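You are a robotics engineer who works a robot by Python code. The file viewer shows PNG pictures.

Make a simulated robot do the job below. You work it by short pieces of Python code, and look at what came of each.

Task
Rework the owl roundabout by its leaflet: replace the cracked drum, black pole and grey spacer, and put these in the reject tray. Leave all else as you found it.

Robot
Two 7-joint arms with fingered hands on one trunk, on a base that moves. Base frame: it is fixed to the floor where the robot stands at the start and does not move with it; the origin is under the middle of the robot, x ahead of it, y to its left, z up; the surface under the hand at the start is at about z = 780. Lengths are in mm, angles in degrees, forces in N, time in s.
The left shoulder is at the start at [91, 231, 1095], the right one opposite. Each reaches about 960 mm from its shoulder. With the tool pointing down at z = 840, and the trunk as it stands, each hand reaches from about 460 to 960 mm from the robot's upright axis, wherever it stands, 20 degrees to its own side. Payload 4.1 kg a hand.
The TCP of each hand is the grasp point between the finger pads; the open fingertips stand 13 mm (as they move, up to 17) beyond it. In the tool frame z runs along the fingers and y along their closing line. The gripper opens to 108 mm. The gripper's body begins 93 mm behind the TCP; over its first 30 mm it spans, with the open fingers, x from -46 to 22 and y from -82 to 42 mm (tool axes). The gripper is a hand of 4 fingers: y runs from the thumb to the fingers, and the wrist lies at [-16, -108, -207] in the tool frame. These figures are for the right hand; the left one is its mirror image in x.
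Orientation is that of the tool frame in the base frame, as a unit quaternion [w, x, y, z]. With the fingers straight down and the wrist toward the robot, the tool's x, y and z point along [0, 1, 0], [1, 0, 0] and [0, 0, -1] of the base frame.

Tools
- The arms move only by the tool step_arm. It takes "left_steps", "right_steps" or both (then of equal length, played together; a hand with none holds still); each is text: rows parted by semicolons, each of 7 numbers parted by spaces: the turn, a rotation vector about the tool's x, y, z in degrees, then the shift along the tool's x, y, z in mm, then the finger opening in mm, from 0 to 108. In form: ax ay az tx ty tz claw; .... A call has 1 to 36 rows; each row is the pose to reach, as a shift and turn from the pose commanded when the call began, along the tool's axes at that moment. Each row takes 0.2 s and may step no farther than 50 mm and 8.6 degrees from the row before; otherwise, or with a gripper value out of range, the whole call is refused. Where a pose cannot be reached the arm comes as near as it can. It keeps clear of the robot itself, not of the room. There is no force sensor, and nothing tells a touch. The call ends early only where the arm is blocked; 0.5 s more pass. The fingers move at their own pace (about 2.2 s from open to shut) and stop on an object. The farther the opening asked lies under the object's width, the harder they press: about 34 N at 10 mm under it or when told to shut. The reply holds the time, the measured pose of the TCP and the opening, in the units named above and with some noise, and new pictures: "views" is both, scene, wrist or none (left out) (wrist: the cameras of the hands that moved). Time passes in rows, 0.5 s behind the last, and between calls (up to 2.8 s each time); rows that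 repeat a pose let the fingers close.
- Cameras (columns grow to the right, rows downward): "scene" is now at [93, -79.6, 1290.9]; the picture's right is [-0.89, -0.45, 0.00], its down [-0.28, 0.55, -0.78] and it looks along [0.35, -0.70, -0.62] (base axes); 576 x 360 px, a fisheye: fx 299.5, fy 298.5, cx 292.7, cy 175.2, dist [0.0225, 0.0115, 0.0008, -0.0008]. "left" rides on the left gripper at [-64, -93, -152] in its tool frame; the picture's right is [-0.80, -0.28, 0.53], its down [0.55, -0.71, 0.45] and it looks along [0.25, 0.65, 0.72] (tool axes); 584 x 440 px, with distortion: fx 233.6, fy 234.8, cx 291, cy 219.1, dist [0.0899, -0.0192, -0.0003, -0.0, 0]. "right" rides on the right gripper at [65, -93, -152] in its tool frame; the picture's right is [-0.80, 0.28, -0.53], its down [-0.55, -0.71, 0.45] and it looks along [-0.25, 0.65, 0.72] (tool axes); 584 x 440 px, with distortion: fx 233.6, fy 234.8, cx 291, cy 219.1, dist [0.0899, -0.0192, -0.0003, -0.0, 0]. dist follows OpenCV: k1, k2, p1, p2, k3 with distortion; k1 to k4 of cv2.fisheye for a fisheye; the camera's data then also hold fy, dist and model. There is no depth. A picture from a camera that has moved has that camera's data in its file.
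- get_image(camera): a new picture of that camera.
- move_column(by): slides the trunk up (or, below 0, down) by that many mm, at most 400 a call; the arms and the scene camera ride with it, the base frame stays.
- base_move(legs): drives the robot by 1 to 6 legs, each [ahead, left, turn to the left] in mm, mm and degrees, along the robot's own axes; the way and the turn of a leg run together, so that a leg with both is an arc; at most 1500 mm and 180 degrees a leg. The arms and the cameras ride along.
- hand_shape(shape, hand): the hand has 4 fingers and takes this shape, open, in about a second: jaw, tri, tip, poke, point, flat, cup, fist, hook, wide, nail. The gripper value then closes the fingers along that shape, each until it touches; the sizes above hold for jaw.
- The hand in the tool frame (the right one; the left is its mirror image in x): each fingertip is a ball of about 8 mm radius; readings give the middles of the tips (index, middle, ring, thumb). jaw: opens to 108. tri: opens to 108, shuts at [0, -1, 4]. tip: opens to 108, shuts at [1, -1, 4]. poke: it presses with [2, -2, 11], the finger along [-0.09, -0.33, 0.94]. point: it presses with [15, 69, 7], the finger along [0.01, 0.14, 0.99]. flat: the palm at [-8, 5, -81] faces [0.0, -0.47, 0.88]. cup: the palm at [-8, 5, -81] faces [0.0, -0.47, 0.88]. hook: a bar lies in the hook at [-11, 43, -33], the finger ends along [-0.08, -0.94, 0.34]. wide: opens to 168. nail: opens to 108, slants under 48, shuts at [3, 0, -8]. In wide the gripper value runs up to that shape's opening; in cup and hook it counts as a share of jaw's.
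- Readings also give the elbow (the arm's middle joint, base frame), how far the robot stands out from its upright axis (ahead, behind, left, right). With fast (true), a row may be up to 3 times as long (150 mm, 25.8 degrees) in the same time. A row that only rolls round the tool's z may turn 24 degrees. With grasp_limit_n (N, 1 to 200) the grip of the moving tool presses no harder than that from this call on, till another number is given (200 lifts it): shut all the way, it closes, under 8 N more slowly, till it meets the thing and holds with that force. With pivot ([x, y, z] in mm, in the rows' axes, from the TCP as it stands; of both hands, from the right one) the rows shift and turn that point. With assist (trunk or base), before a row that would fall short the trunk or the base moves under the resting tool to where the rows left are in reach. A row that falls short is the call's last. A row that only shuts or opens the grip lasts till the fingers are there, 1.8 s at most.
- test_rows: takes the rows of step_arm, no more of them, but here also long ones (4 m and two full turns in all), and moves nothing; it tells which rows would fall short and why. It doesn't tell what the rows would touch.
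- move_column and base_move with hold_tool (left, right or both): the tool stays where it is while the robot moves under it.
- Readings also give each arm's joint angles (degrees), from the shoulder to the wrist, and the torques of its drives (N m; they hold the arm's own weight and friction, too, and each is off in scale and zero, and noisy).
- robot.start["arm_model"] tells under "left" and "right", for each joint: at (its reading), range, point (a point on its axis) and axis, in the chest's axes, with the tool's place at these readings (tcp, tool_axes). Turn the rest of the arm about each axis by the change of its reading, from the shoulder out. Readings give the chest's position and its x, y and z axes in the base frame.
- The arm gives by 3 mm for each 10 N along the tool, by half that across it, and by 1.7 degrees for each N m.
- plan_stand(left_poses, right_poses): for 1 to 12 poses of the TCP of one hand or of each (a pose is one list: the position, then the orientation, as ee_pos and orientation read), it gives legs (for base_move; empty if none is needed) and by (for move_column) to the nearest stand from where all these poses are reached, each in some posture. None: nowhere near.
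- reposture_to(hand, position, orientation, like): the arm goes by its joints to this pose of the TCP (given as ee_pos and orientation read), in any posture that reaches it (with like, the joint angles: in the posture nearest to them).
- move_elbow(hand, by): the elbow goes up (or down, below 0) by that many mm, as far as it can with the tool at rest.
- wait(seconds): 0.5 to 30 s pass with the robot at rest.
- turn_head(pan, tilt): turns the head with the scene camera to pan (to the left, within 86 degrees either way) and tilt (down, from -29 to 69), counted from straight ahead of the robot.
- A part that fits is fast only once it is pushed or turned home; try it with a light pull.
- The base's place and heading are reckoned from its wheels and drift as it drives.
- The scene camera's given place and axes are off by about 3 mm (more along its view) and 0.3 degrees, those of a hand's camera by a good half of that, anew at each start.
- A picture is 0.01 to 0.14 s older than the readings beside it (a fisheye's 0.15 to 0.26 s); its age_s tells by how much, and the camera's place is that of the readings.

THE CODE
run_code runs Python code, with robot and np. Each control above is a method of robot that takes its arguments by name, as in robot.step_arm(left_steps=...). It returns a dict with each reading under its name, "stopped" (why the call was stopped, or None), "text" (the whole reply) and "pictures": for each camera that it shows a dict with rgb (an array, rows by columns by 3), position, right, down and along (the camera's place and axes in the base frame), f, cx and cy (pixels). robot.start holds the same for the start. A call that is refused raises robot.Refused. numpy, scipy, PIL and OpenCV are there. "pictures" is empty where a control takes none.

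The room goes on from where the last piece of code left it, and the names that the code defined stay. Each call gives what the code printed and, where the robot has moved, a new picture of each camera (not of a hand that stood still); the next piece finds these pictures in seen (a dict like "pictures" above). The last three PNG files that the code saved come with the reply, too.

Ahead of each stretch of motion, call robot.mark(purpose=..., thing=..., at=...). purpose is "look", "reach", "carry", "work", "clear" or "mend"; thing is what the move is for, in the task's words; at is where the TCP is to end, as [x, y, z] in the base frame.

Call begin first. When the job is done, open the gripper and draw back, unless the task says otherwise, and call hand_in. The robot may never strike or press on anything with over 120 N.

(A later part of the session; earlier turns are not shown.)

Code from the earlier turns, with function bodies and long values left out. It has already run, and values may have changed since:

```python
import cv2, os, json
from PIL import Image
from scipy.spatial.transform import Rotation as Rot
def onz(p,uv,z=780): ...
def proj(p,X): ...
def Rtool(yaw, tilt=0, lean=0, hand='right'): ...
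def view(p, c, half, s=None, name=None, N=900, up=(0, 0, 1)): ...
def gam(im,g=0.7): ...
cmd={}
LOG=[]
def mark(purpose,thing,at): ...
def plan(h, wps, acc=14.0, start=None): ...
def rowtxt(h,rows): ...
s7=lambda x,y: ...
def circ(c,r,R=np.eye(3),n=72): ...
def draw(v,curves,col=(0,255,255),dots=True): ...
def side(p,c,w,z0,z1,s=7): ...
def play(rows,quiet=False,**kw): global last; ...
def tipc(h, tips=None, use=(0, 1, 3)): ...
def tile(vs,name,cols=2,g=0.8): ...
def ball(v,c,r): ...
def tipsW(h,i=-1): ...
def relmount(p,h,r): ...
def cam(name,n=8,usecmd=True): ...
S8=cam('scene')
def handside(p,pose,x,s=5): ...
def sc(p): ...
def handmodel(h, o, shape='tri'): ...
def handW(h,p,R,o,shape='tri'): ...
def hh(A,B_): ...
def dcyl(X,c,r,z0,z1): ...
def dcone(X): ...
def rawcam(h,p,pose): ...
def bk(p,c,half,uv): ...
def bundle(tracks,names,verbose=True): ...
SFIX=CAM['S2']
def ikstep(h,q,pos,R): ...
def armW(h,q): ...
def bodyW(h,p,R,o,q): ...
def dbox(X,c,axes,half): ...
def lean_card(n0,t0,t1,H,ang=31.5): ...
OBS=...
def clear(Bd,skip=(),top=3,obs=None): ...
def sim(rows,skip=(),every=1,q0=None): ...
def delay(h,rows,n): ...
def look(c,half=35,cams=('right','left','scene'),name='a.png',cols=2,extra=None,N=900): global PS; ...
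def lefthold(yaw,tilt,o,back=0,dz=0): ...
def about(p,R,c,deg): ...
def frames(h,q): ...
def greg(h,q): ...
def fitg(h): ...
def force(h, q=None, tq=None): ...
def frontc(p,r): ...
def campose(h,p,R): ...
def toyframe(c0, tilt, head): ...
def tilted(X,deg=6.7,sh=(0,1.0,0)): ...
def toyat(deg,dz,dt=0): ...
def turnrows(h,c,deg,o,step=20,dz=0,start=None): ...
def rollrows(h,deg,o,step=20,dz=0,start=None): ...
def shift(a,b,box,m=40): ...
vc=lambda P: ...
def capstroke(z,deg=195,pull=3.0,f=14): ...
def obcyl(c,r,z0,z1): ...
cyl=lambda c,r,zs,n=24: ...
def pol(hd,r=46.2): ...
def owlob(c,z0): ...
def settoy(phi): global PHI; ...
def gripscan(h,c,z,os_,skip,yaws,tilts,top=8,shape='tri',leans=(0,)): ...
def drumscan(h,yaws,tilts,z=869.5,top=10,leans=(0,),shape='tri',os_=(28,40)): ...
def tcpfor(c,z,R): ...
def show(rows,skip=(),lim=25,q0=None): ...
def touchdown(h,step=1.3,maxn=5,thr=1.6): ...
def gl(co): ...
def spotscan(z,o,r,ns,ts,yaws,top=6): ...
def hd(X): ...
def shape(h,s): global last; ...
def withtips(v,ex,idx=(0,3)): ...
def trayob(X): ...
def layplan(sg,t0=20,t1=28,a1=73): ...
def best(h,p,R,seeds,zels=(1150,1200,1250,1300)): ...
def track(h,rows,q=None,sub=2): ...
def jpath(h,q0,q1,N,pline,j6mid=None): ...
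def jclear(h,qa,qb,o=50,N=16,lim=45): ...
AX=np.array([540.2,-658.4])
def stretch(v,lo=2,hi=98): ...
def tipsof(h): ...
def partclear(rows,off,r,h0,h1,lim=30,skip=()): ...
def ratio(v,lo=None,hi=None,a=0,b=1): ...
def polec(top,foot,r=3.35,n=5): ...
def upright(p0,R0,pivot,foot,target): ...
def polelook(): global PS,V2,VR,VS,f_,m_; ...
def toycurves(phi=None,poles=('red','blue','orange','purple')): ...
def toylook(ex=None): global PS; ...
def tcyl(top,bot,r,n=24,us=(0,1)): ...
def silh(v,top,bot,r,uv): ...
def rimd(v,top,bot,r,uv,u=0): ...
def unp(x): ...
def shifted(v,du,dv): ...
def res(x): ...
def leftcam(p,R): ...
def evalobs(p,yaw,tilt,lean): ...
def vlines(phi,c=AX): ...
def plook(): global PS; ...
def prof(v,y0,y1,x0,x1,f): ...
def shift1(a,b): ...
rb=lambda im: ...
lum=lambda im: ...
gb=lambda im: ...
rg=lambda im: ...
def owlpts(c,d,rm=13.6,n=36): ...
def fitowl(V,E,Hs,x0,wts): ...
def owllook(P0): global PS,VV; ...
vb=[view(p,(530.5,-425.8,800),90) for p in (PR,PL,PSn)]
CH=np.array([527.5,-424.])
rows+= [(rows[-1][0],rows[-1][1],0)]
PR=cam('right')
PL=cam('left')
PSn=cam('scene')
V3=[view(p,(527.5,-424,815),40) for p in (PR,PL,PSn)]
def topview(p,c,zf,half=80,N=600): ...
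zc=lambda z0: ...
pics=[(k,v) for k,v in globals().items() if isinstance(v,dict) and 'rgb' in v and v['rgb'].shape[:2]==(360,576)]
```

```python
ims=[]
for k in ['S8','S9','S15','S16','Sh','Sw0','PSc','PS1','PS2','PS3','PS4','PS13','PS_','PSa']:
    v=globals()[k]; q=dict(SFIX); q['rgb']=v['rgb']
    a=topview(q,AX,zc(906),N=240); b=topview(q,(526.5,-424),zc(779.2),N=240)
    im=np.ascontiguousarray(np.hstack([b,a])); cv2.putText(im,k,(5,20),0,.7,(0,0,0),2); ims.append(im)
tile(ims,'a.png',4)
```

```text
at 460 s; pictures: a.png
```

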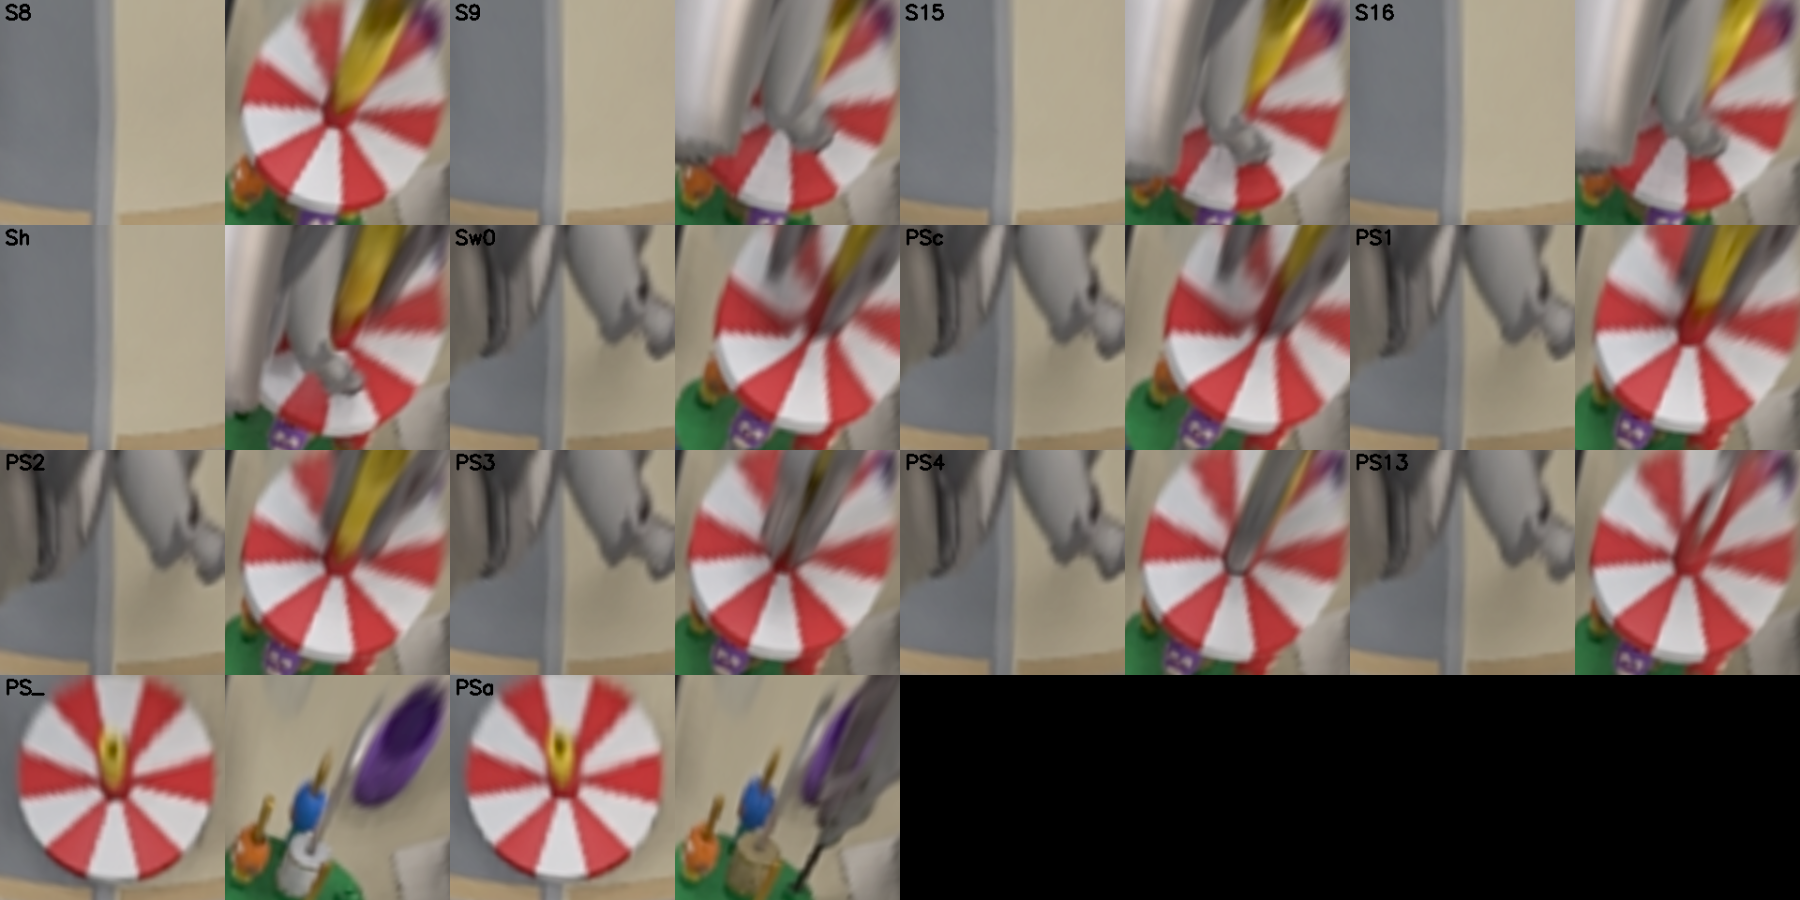

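```python
OBS.pop('canopy',None)
p,R=cmd['right']
# hub offset in the tool frame from the grip picture
hub=onz(V3[0],(302*1.5,303*1.5),819.3); off=R.T@(hub-p); print(hub,off)
R2=Rtool(125); o2=R2@np.array([off[0],off[1],0]); tgt=np.array([AX[0]+.3,AX[1]+.5,0])-o2; print(tgt)
rows=plan('right',[dict(p=p+[0,0,14],v=6,b=5),dict(p=(528,-432,930),v=26,b=40),dict(p=(533,-520,1022),R=Rtool(100),v=36,b=45),dict(p=tgt+[0,0,1022],R=R2,v=30,b=6),dict(p=tgt+[0,0,1010],v=6)],acc=8)
print(len(rows)); show({'right':rows},lim=30)
# rim clearance
pts=np.array([np.r_[pp+[68*np.cos(a),68*np.sin(a),-38],3] for pp,_,_ in rows[3:] for a in np.linspace(0,6.28,24)])
print([(k,round(float(f(pts).min()),1)) for k,f in OBS.items() if f(pts).min()<35])
print(robot.test_rows(right_steps=rowtxt('right',rows))['text'])
```

```text
[ 525.2 -426.8  819.3] [ 2.2 -2.9 -0.3]
[ 540.6 -654.3    0. ]
20
rows 20 arm-arm (91.8, 'indextip', 'palm', 1)
  right [] q [ 91.5  64.4 -74.9  91.2 139.9 -86.1 -78.6] elb [ 327.3 -916.5 1226.7]
[('table', 34.8), ('axle', 19.0), ('cap', 27.4)]
every row is in reach
right fingertips at the last pose, as now bent (base frame): [[379.0, -743.0, 1006.0], [395.0, -735.0, 1005.0], [421.0, -749.0, 1069.0], [404.0, -774.0, 1006.0]]
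at 460 s; pictures: scene
```

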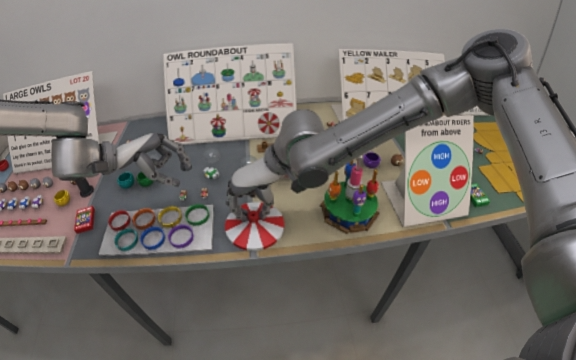

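```python
mark('carry','canopy',(tgt[0],tgt[1],946))
r=play({'right':rows})
PR=cam('right');PL=cam('left');PSn=cam('scene')
c=np.array([AX[0],AX[1],975.])
VV=[view(p,c,90) for p in (PR,PL,PSn)]
tile([draw(x,cyl(AX,4,[961,930],12)+cyl(AX,68,[969,974],60)+cyl(AX,12.7,[1010])) for x in VV],'a.png',3)
```

```text
right rows 20 cmd [ 540.6 -654.3 1010. ] err [-1.3 -1.2 -0.6] [-0.09, 0.21, -0.16] open 12.5 tips [[10.5, 13.3, 4.6], [-7.9, 7.7, 3.2], [-26.8, -4.6, -70.7], [-1.2, -20.2, 3.2]] 
   q [90.8, 64.6, -74.0, 91.7, 139.2, -86.3, -77.9] tq [21.62, 5.35, 9.32, -3.24, -0.22, -0.03, 0.07] elb [ 320.5 -920.  1229. ] t 464.9
at 465 s; pictures: scene, right, a.png
```

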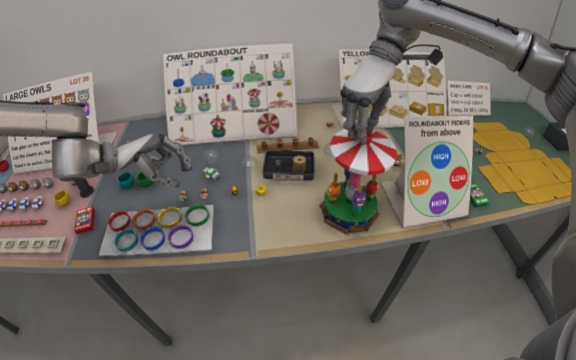

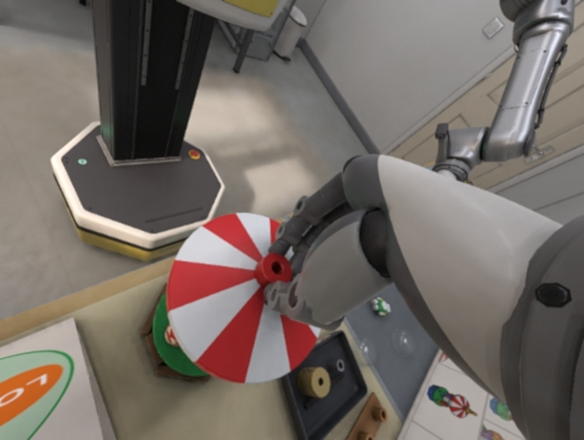

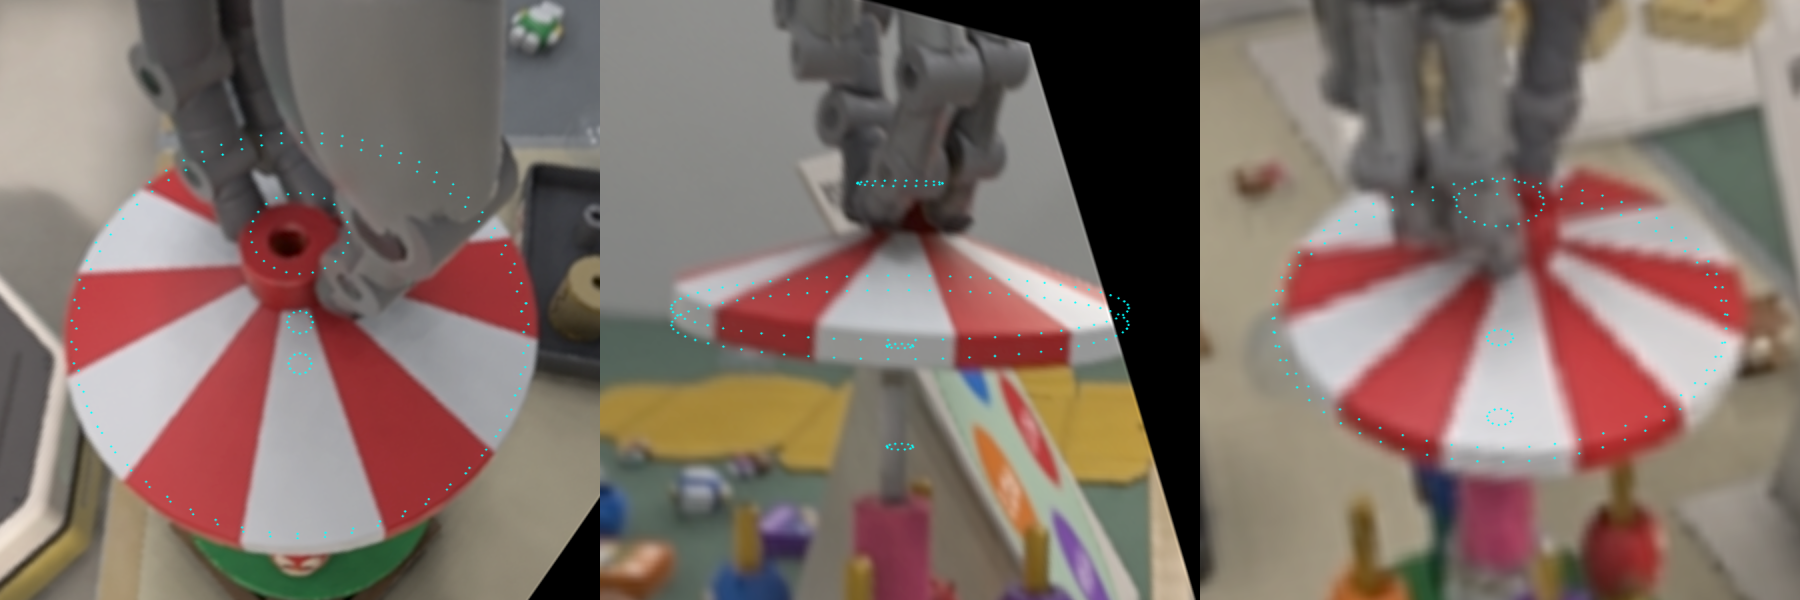

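```python
W3=[view(p,c,90,N=1200) for p in (PR,PL,PSn)]
for v,n in zip(W3,'abc'): Image.fromarray(gam(v['rgb'],.8)).save(n+'.png')
print(PL['position'])
```

```text
[ 469.3 -188.8 1040.9]
at 465 s; pictures: a.png, b.png, c.png
```

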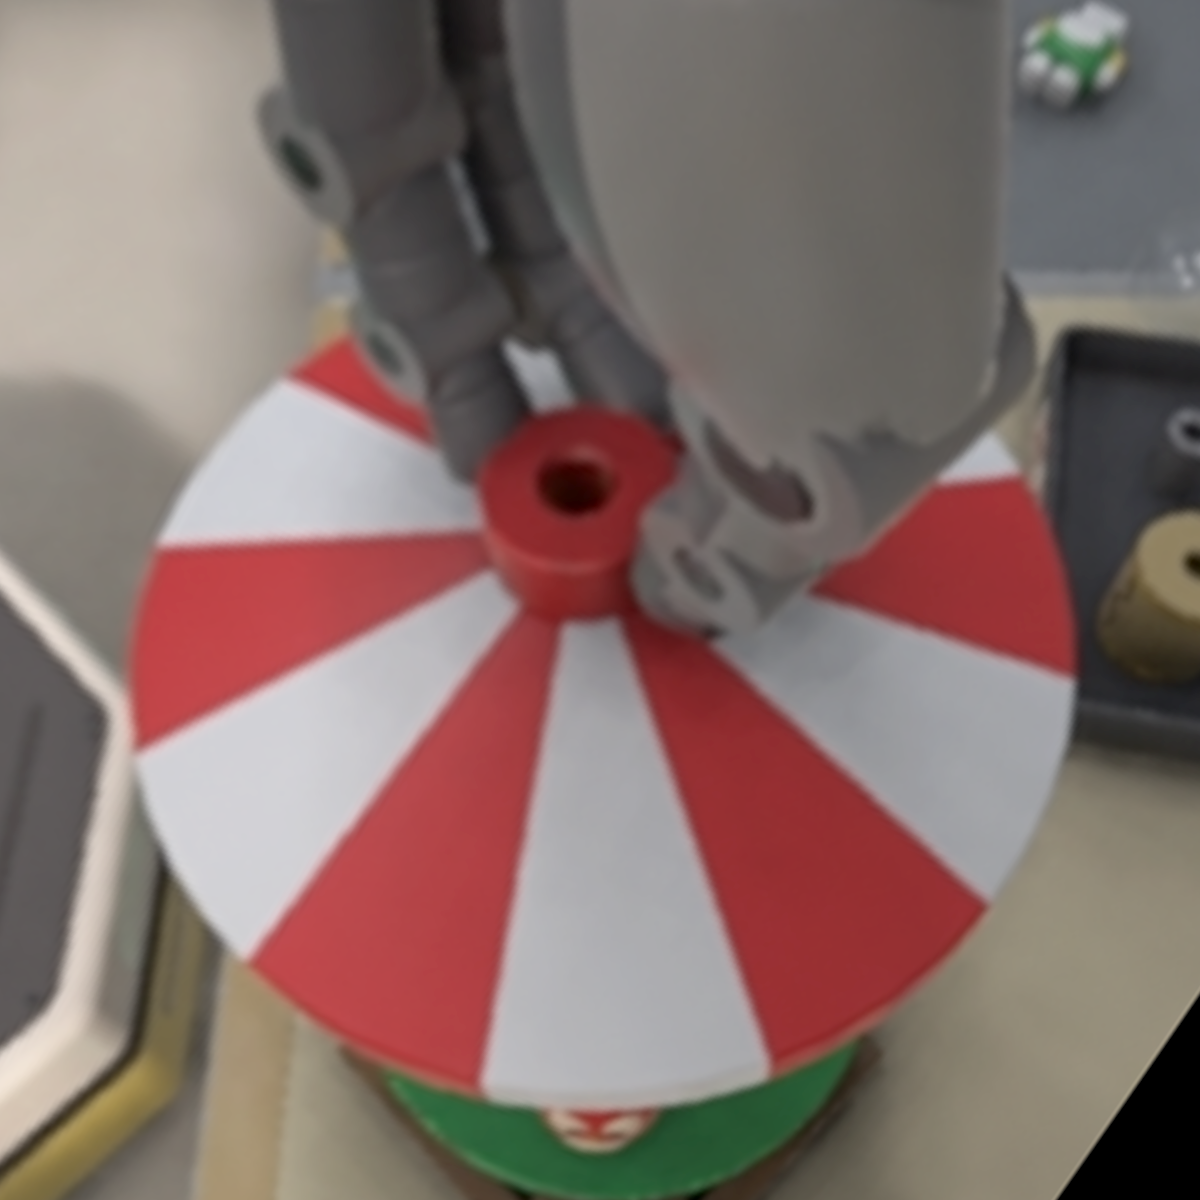

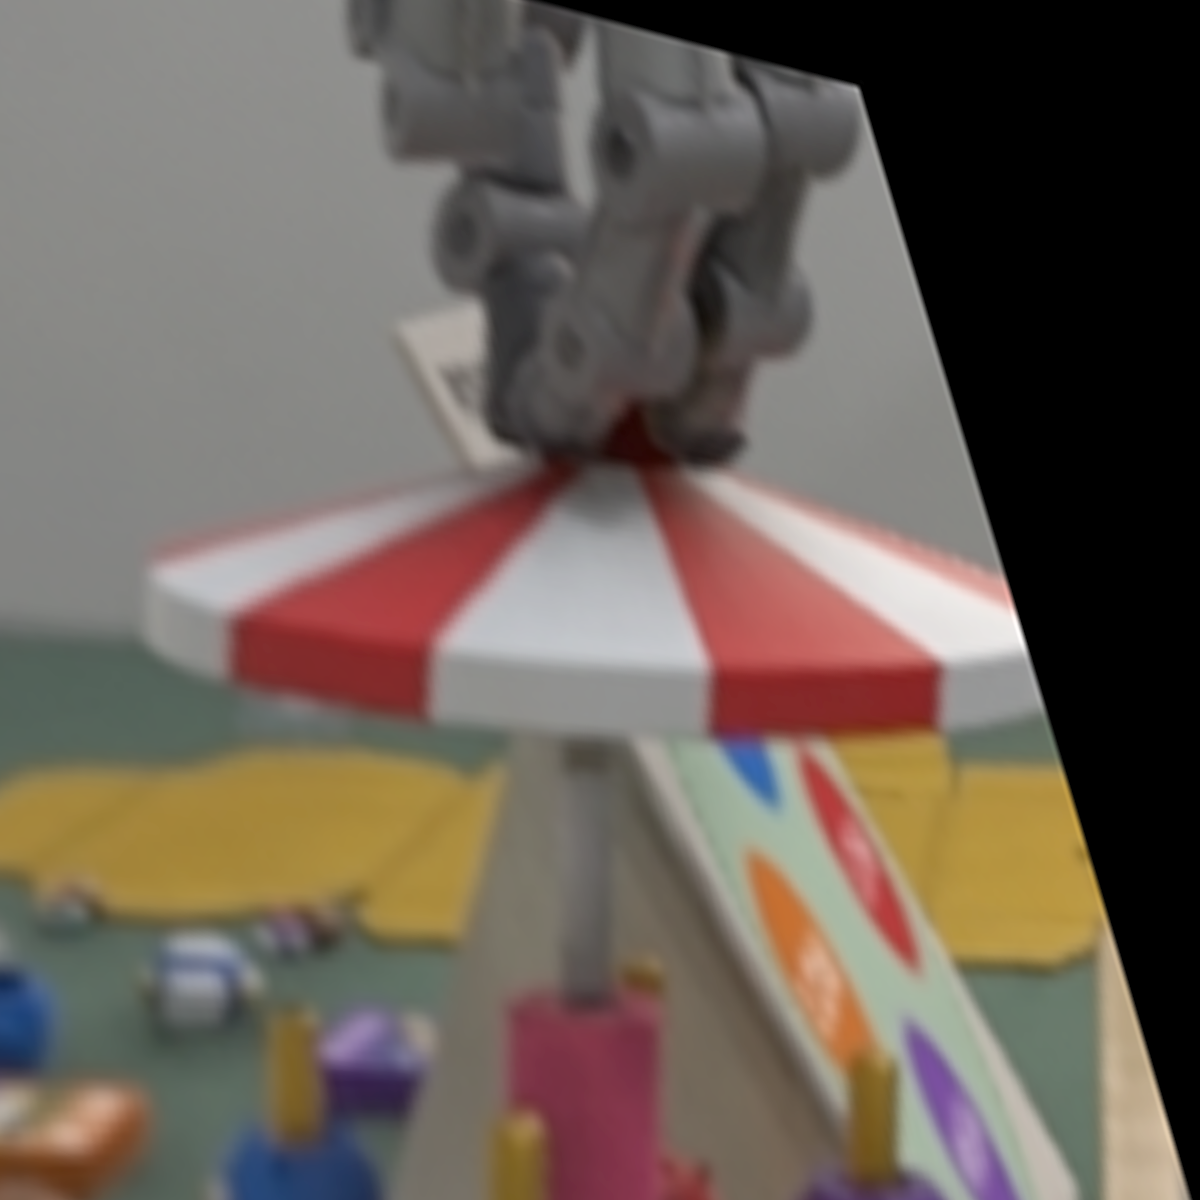

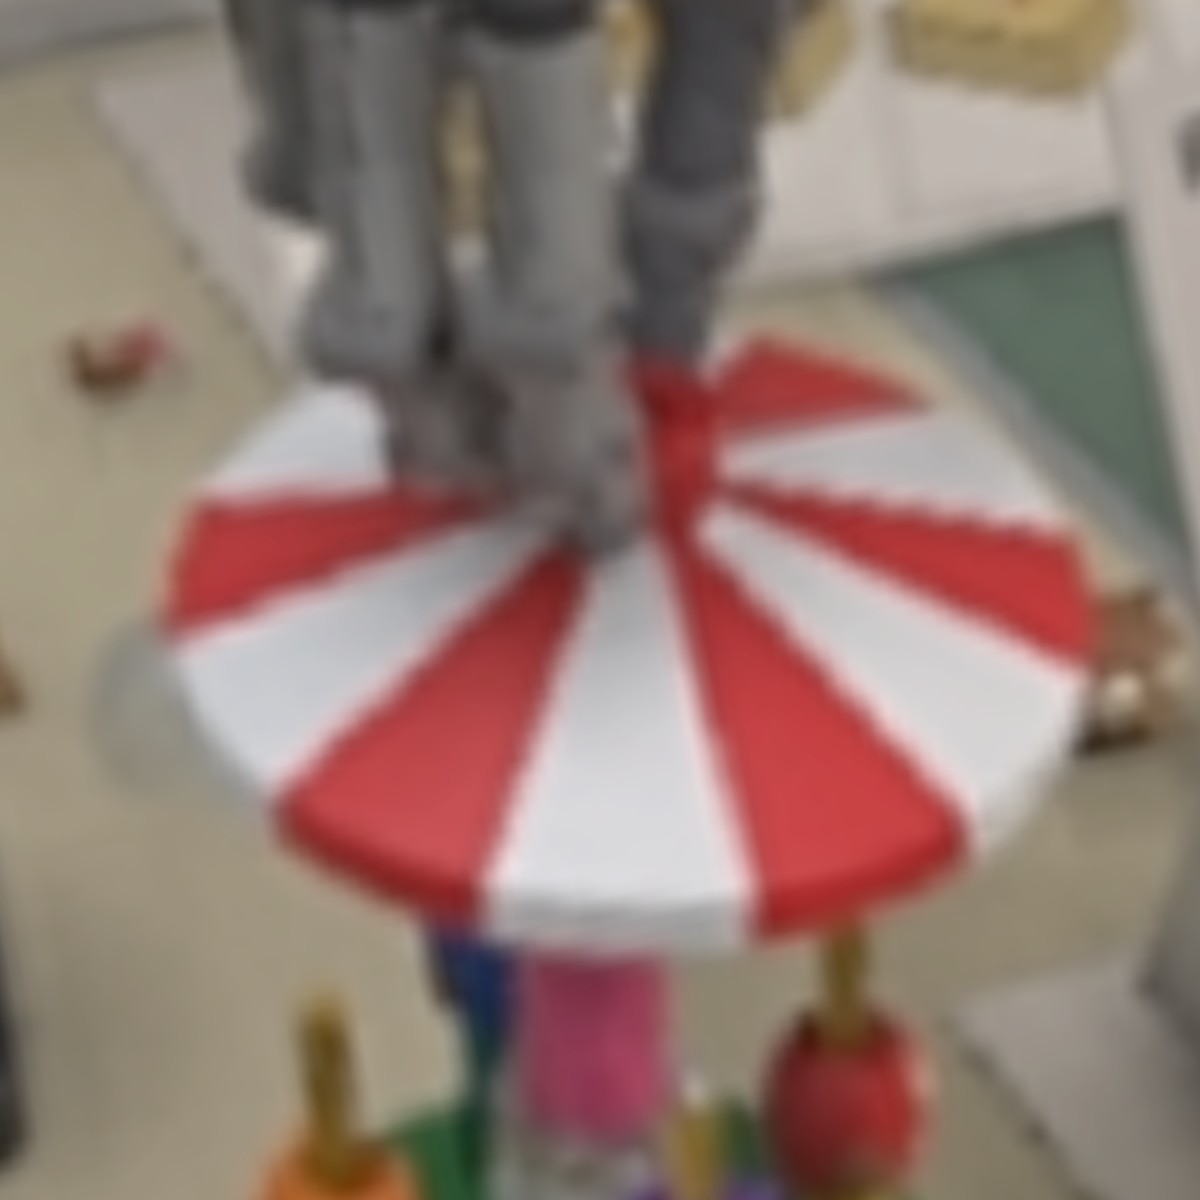

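```python
from scipy.optimize import least_squares
def canpts(x,k,h,r=None):
    Rm=Rot.from_rotvec(np.radians([x[3],x[4],0])).as_matrix(); a=np.radians(x[5]+30*np.array(k,float)); r=x[6] if r is None else r
    return x[:3]+(Rm@np.c_[r*np.cos(a),r*np.sin(a),np.full(len(a),h)].T).T
oR=np.array([(285,380),(158,549),(137,752),(250,960),(485,1085),(770,1060),(988,900),(1075,680),(1020,477)],float)
oLt=np.array([(232,618),(435,650),(708,667),(940,667)],float); oLb=np.array([(230,678),(430,720),(710,733),(940,728)],float)
oS=np.array([(200,508),(170,645),(285,800),(490,890),(755,900),(962,825),(1090,668),(1072,540),(935,410),(755,335)],float)
x0=np.array([539,-661,968,0,0,0,68,8,41, 0,0,0,0.])
def match(v,o,h,x):
    P=proj(v,canpts(x,range(12),h)); return [int(np.argmin(np.linalg.norm(P-q,axis=1))) for q in o]
duL=588-proj(W3[1],np.array([[AX[0],AX[1],945.]]))[0,0]; duS=596-proj(W3[2],np.array([[AX[0],AX[1],895.]]))[0,0]
best=None
for ps in range(0,30,5):
    x=x0.copy(); x[5]=ps
    kR=match(W3[0],oR,8,x); kL=match(W3[1],oLb[1:2],0,x); kS=match(W3[2],oS[3:4],8,x)
    kR=[kR[4]+i-4 for i in range(9)]
    for kl in range(12):
      for ks in (kS[0],):
        kL=[kl+i-1 for i in range(4)]; kS_=[ks+i-3 for i in range(10)]
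        def res(x):
            Rm=Rot.from_rotvec(np.radians([x[3],x[4],0])).as_matrix()
            r1=proj(W3[0],np.vstack([canpts(x,kR,x[7]),x[:3]+Rm@[0,0,x[8]]]))+x[9:11]-np.vstack([oR,(577,480)])
            r2=proj(W3[1],np.vstack([canpts(x,kL,x[7]),canpts(x,kL,0)]))+[duL,x[11]]-np.vstack([oLt,oLb])
            r3=proj(W3[2],canpts(x,kS_,x[7]))+[duS,x[12]]-oS
            return np.r_[r1.ravel()/3,r2.ravel()/3,r3.ravel()/6,x[9:13]/10,(x[8]-41)/1.5]
        if np.linalg.norm(res(x))>300: continue
        s=least_squares(res,x)
        if best is None or s.cost<best.cost: best=s
x=best.x; print(best.cost,np.round(x,2).tolist(),duL,duS)
Rm=Rot.from_rotvec(np.radians([x[3],x[4],0])).as_matrix()
ctop=x[:3]+Rm@[0,0,x[8]]; cbot=x[:3]+Rm@[0,0,5]; print(ctop,cbot, np.round(best.fun,1).tolist())
```

```text
25.621790790152897 [538.12, -662.75, 967.71, -0.23, -3.24, 19.14, 68.74, 8.67, 42.05, 13.51, -10.71, 2.54, -2.75] -11.500000000000227 -3.5000000000002274
[ 535.7 -662.6 1009.7] [ 537.8 -662.7  972.7] [0.3, -0.4, 1.1, -1.3, 0.1, 1.5, -1.0, 0.5, -0.6, -0.4, -0.4, 0.6, 0.4, 0.9, -0.7, -0.0, 0.2, -1.4, 0.3, 0.3, -0.3, -0.6, 0.9, 0.7, 0.3, 1.1, 0.6, -1.0, -0.5, 0.1, 1.5, -1.0, -1.7, 0.9, -0.9, -0.3, -0.4, -0.2, 0.7, 1.6, -1.0, -0.4, 0.6, -0.0, -0.3, -0.5, 1.5, -1.4, -1.4, 2.0, -1.3, -1.5, 0.7, -0.1, -1.8, 0.7, 1.4, -1.1, 0.3, -0.3, 0.7]
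at 465 s; pictures: none, as the robot has not moved
```

```python
p,R=cmd['right']
pn,Rn=upright(p,R,ctop,cbot,(AX[0],AX[1],965)); print(pn)
rows=plan('right',[dict(p=pn+[0,0,3],R=Rn,v=6,b=2),dict(p=pn,R=Rn,v=3)],acc=3)
r=play({'right':rows})
PR=cam('right');PL=cam('left');PSn=cam('scene')
c=np.array([AX[0],AX[1],965.])
W3=[view(p,c,90,N=1200) for p in (PR,PL,PSn)]
xx=x.copy(); xx[:5]=[AX[0],AX[1],960,0,0]
cur=[canpts(xx,range(12),0),canpts(xx,range(12),xx[7])]+cyl(AX,68.7,[960+xx[7]],90)+cyl(AX,4.5,[1002],12)+cyl(AX,11.8,[913,895])
for v,n,sh in zip(W3,'abc',[(0,0),(duL,x[11]),(duS,x[12])]): Image.fromarray(gam(draw(shifted(v,*sh),cur)['rgb'],.8)).save(n+'.png')
```

```text
[ 545.1 -650.1 1002.1]
right rows 6 cmd [ 545.1 -650.1 1002.1] err [ 0.4 -1.   0.4] [-0.01, -0.02, -0.27] open 12.6 tips [[10.5, 13.3, 4.6], [-7.9, 7.7, 3.2], [-26.8, -4.6, -70.7], [-1.2, -20.2, 3.2]] 
   q [89.8, 62.0, -74.0, 87.8, 140.5, -88.6, -78.2] tq [22.02, 5.69, 9.57, -2.31, -0.18, -0.02, 0.12] elb [ 331.1 -903.8 1217.5] t 466.6
at 467 s; pictures: scene, right, a.png, b.png, c.png
```

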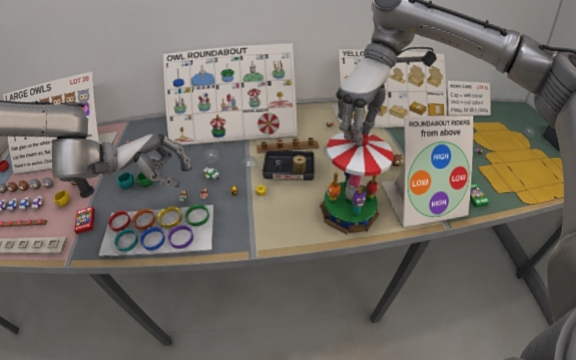

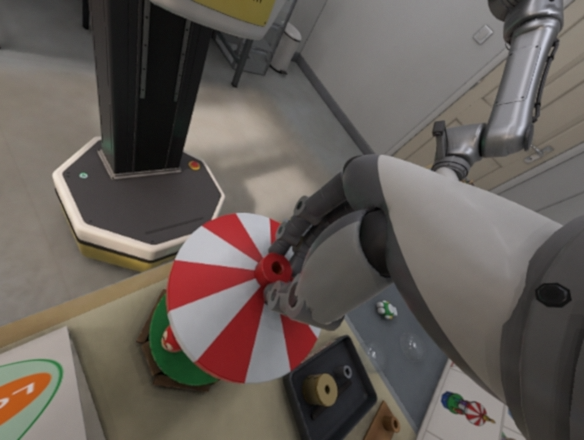

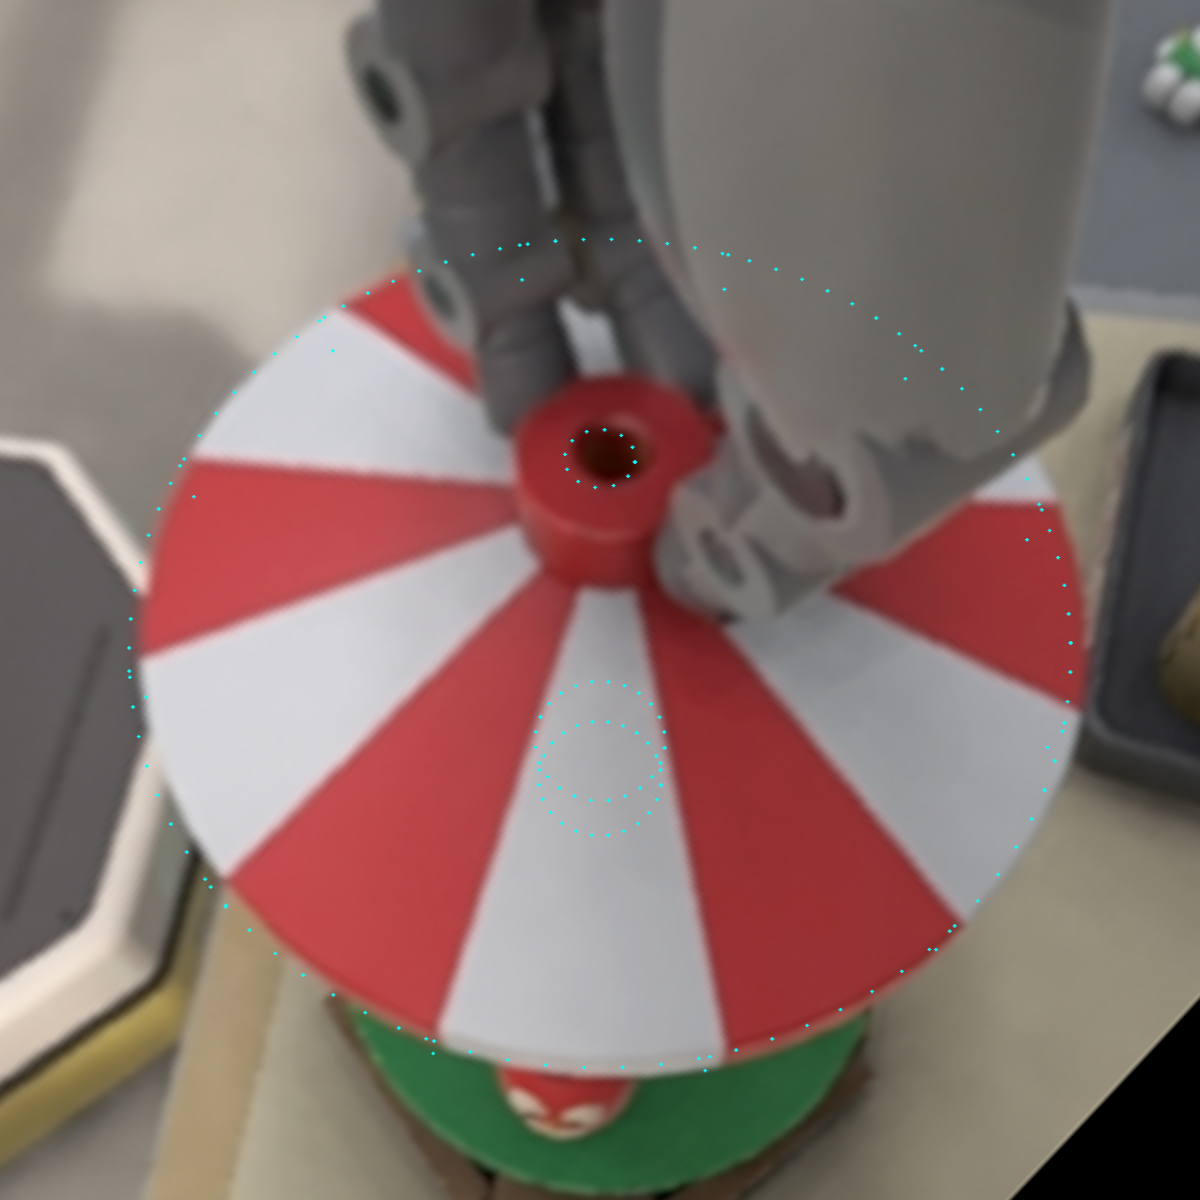

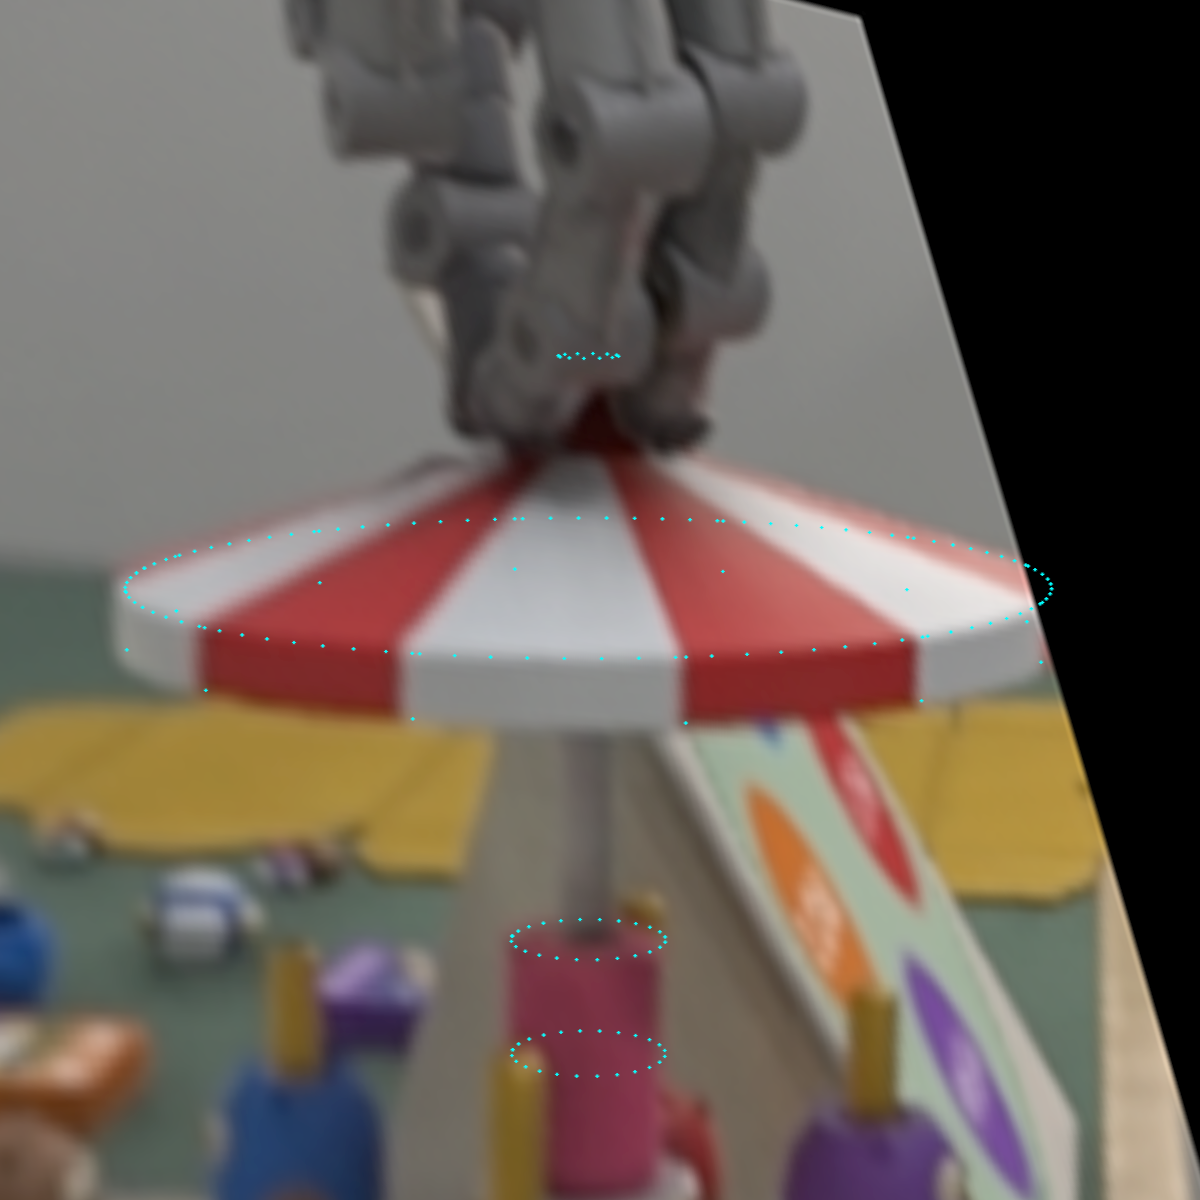

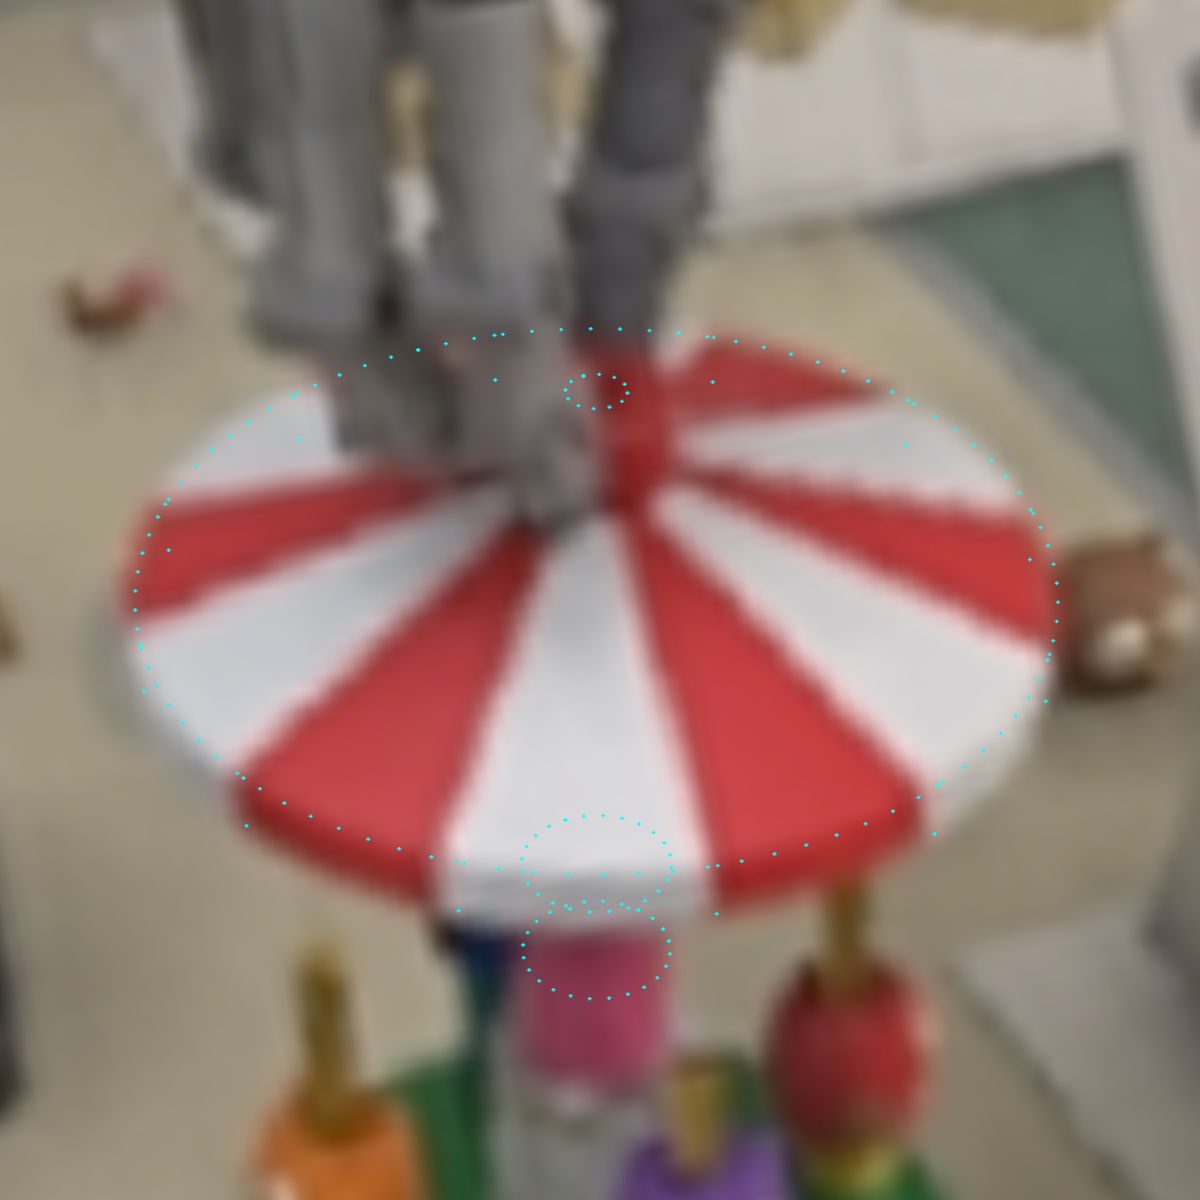

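```python
p,R=cmd['right']; f0=force('right')
p1=p+[-1.4,-.3,-1.5]
rows=plan('right',[dict(p=p1,v=2,b=.5),dict(p=p1+[0,0,-14],v=2.2)],acc=2)
r=play({'right':rows}); print(f0,force('right'))
PR=cam('right');PL=cam('left');PSn=cam('scene')
def canview(zr,name='a.png',half=90):
    c=np.array([AX[0],AX[1],zr+5]); xx=x.copy(); xx[:5]=[AX[0],AX[1],zr,0,0]
    cur=cyl(AX,68.7,[zr+xx[7]],60)+cyl(AX,4.5,[zr+42],12)+cyl(AX,11.8,[895])
    tile([draw(shifted(view(pp,c,half),sh[0]*.75*90/half,sh[1]*.75*90/half),cur) for pp,sh in zip((PR,PL,PSn),[(0,0),(duL,x[11]),(duS,x[12])])],name,3)
canview(944.5)
```

```text
right rows 9 cmd [ 543.7 -650.4  986.6] err [ 0.5 -0.3  0.1] [-0.01, -0.02, -0.27] open 12.0 tips [[10.5, 13.3, 4.6], [-8.7, 6.2, 3.9], [-26.8, -4.6, -70.7], [-1.0, -21.1, 3.2]] 
   q [89.6, 62.0, -75.6, 88.5, 140.3, -87.0, -79.2] tq [22.55, 6.15, 9.14, -2.6, 0.13, -0.05, 0.08] elb [ 332.3 -908.1 1216.6] t 468.9
([0.4, -0.4, 0.3], [0.5, 0.6, 0.9]) ([0.9, -0.2, -0.3], [0.5, 0.6, 0.8])
at 469 s; pictures: scene, right, a.png
```

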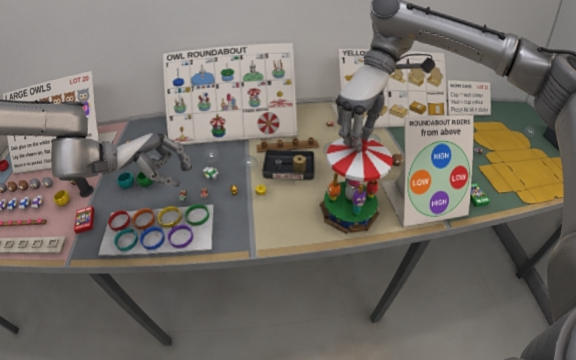

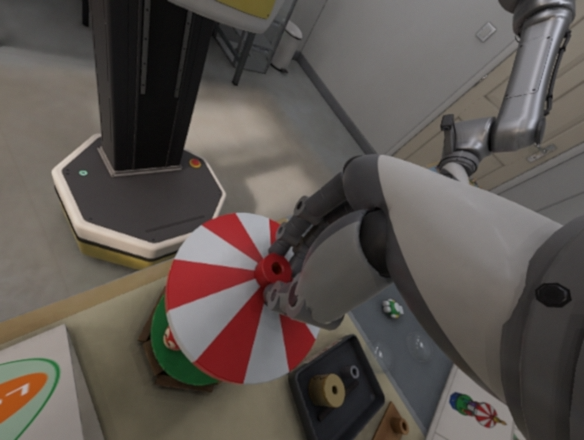

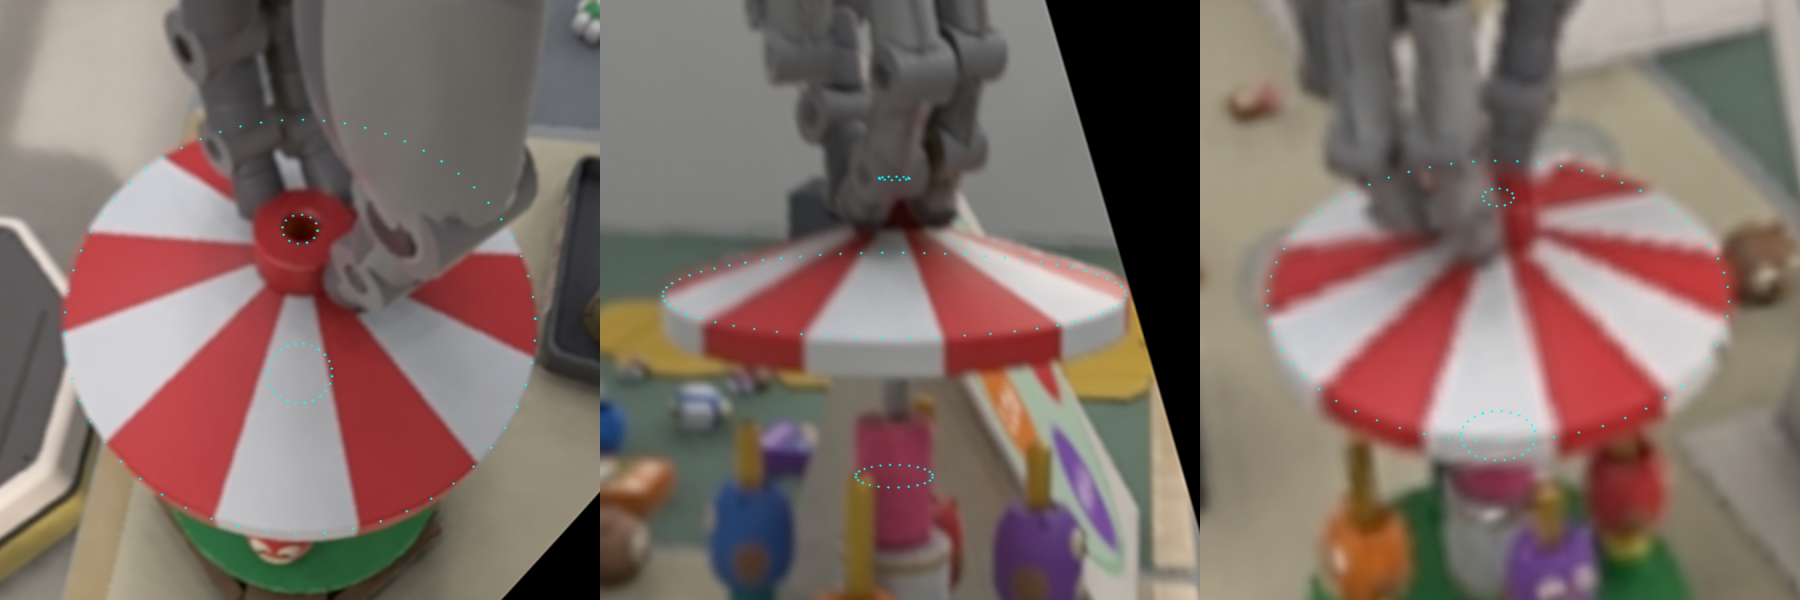

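```python
p,R=cmd['right']
rows=plan('right',[dict(p=p+[0,0,-29],v=5,b=2),dict(p=p+[0,0,-37.5],v=2.2)],acc=2)
r=play({'right':rows}); print(force('right'))
PR=cam('right');PL=cam('left');PSn=cam('scene')
canview(907)
```

```text
right rows 12 cmd [ 543.7 -650.4  949.1] err [0.4 0.1 0.3] [-0.01, -0.02, -0.27] open 11.8 tips [[10.1, 12.1, 5.1], [-8.7, 6.2, 3.9], [-26.8, -4.6, -70.7], [-1.0, -21.1, 3.2]] 
   q [87.0, 61.4, -77.1, 89.5, 138.6, -83.9, -81.0] tq [21.99, 5.9, 9.48, -2.15, 0.02, -0.13, 0.07] elb [ 338.4 -911.1 1200.3] t 471.8
([1.0, -0.6, 0.3], [0.5, 0.6, 0.8])
at 472 s; pictures: scene, right, a.png
```

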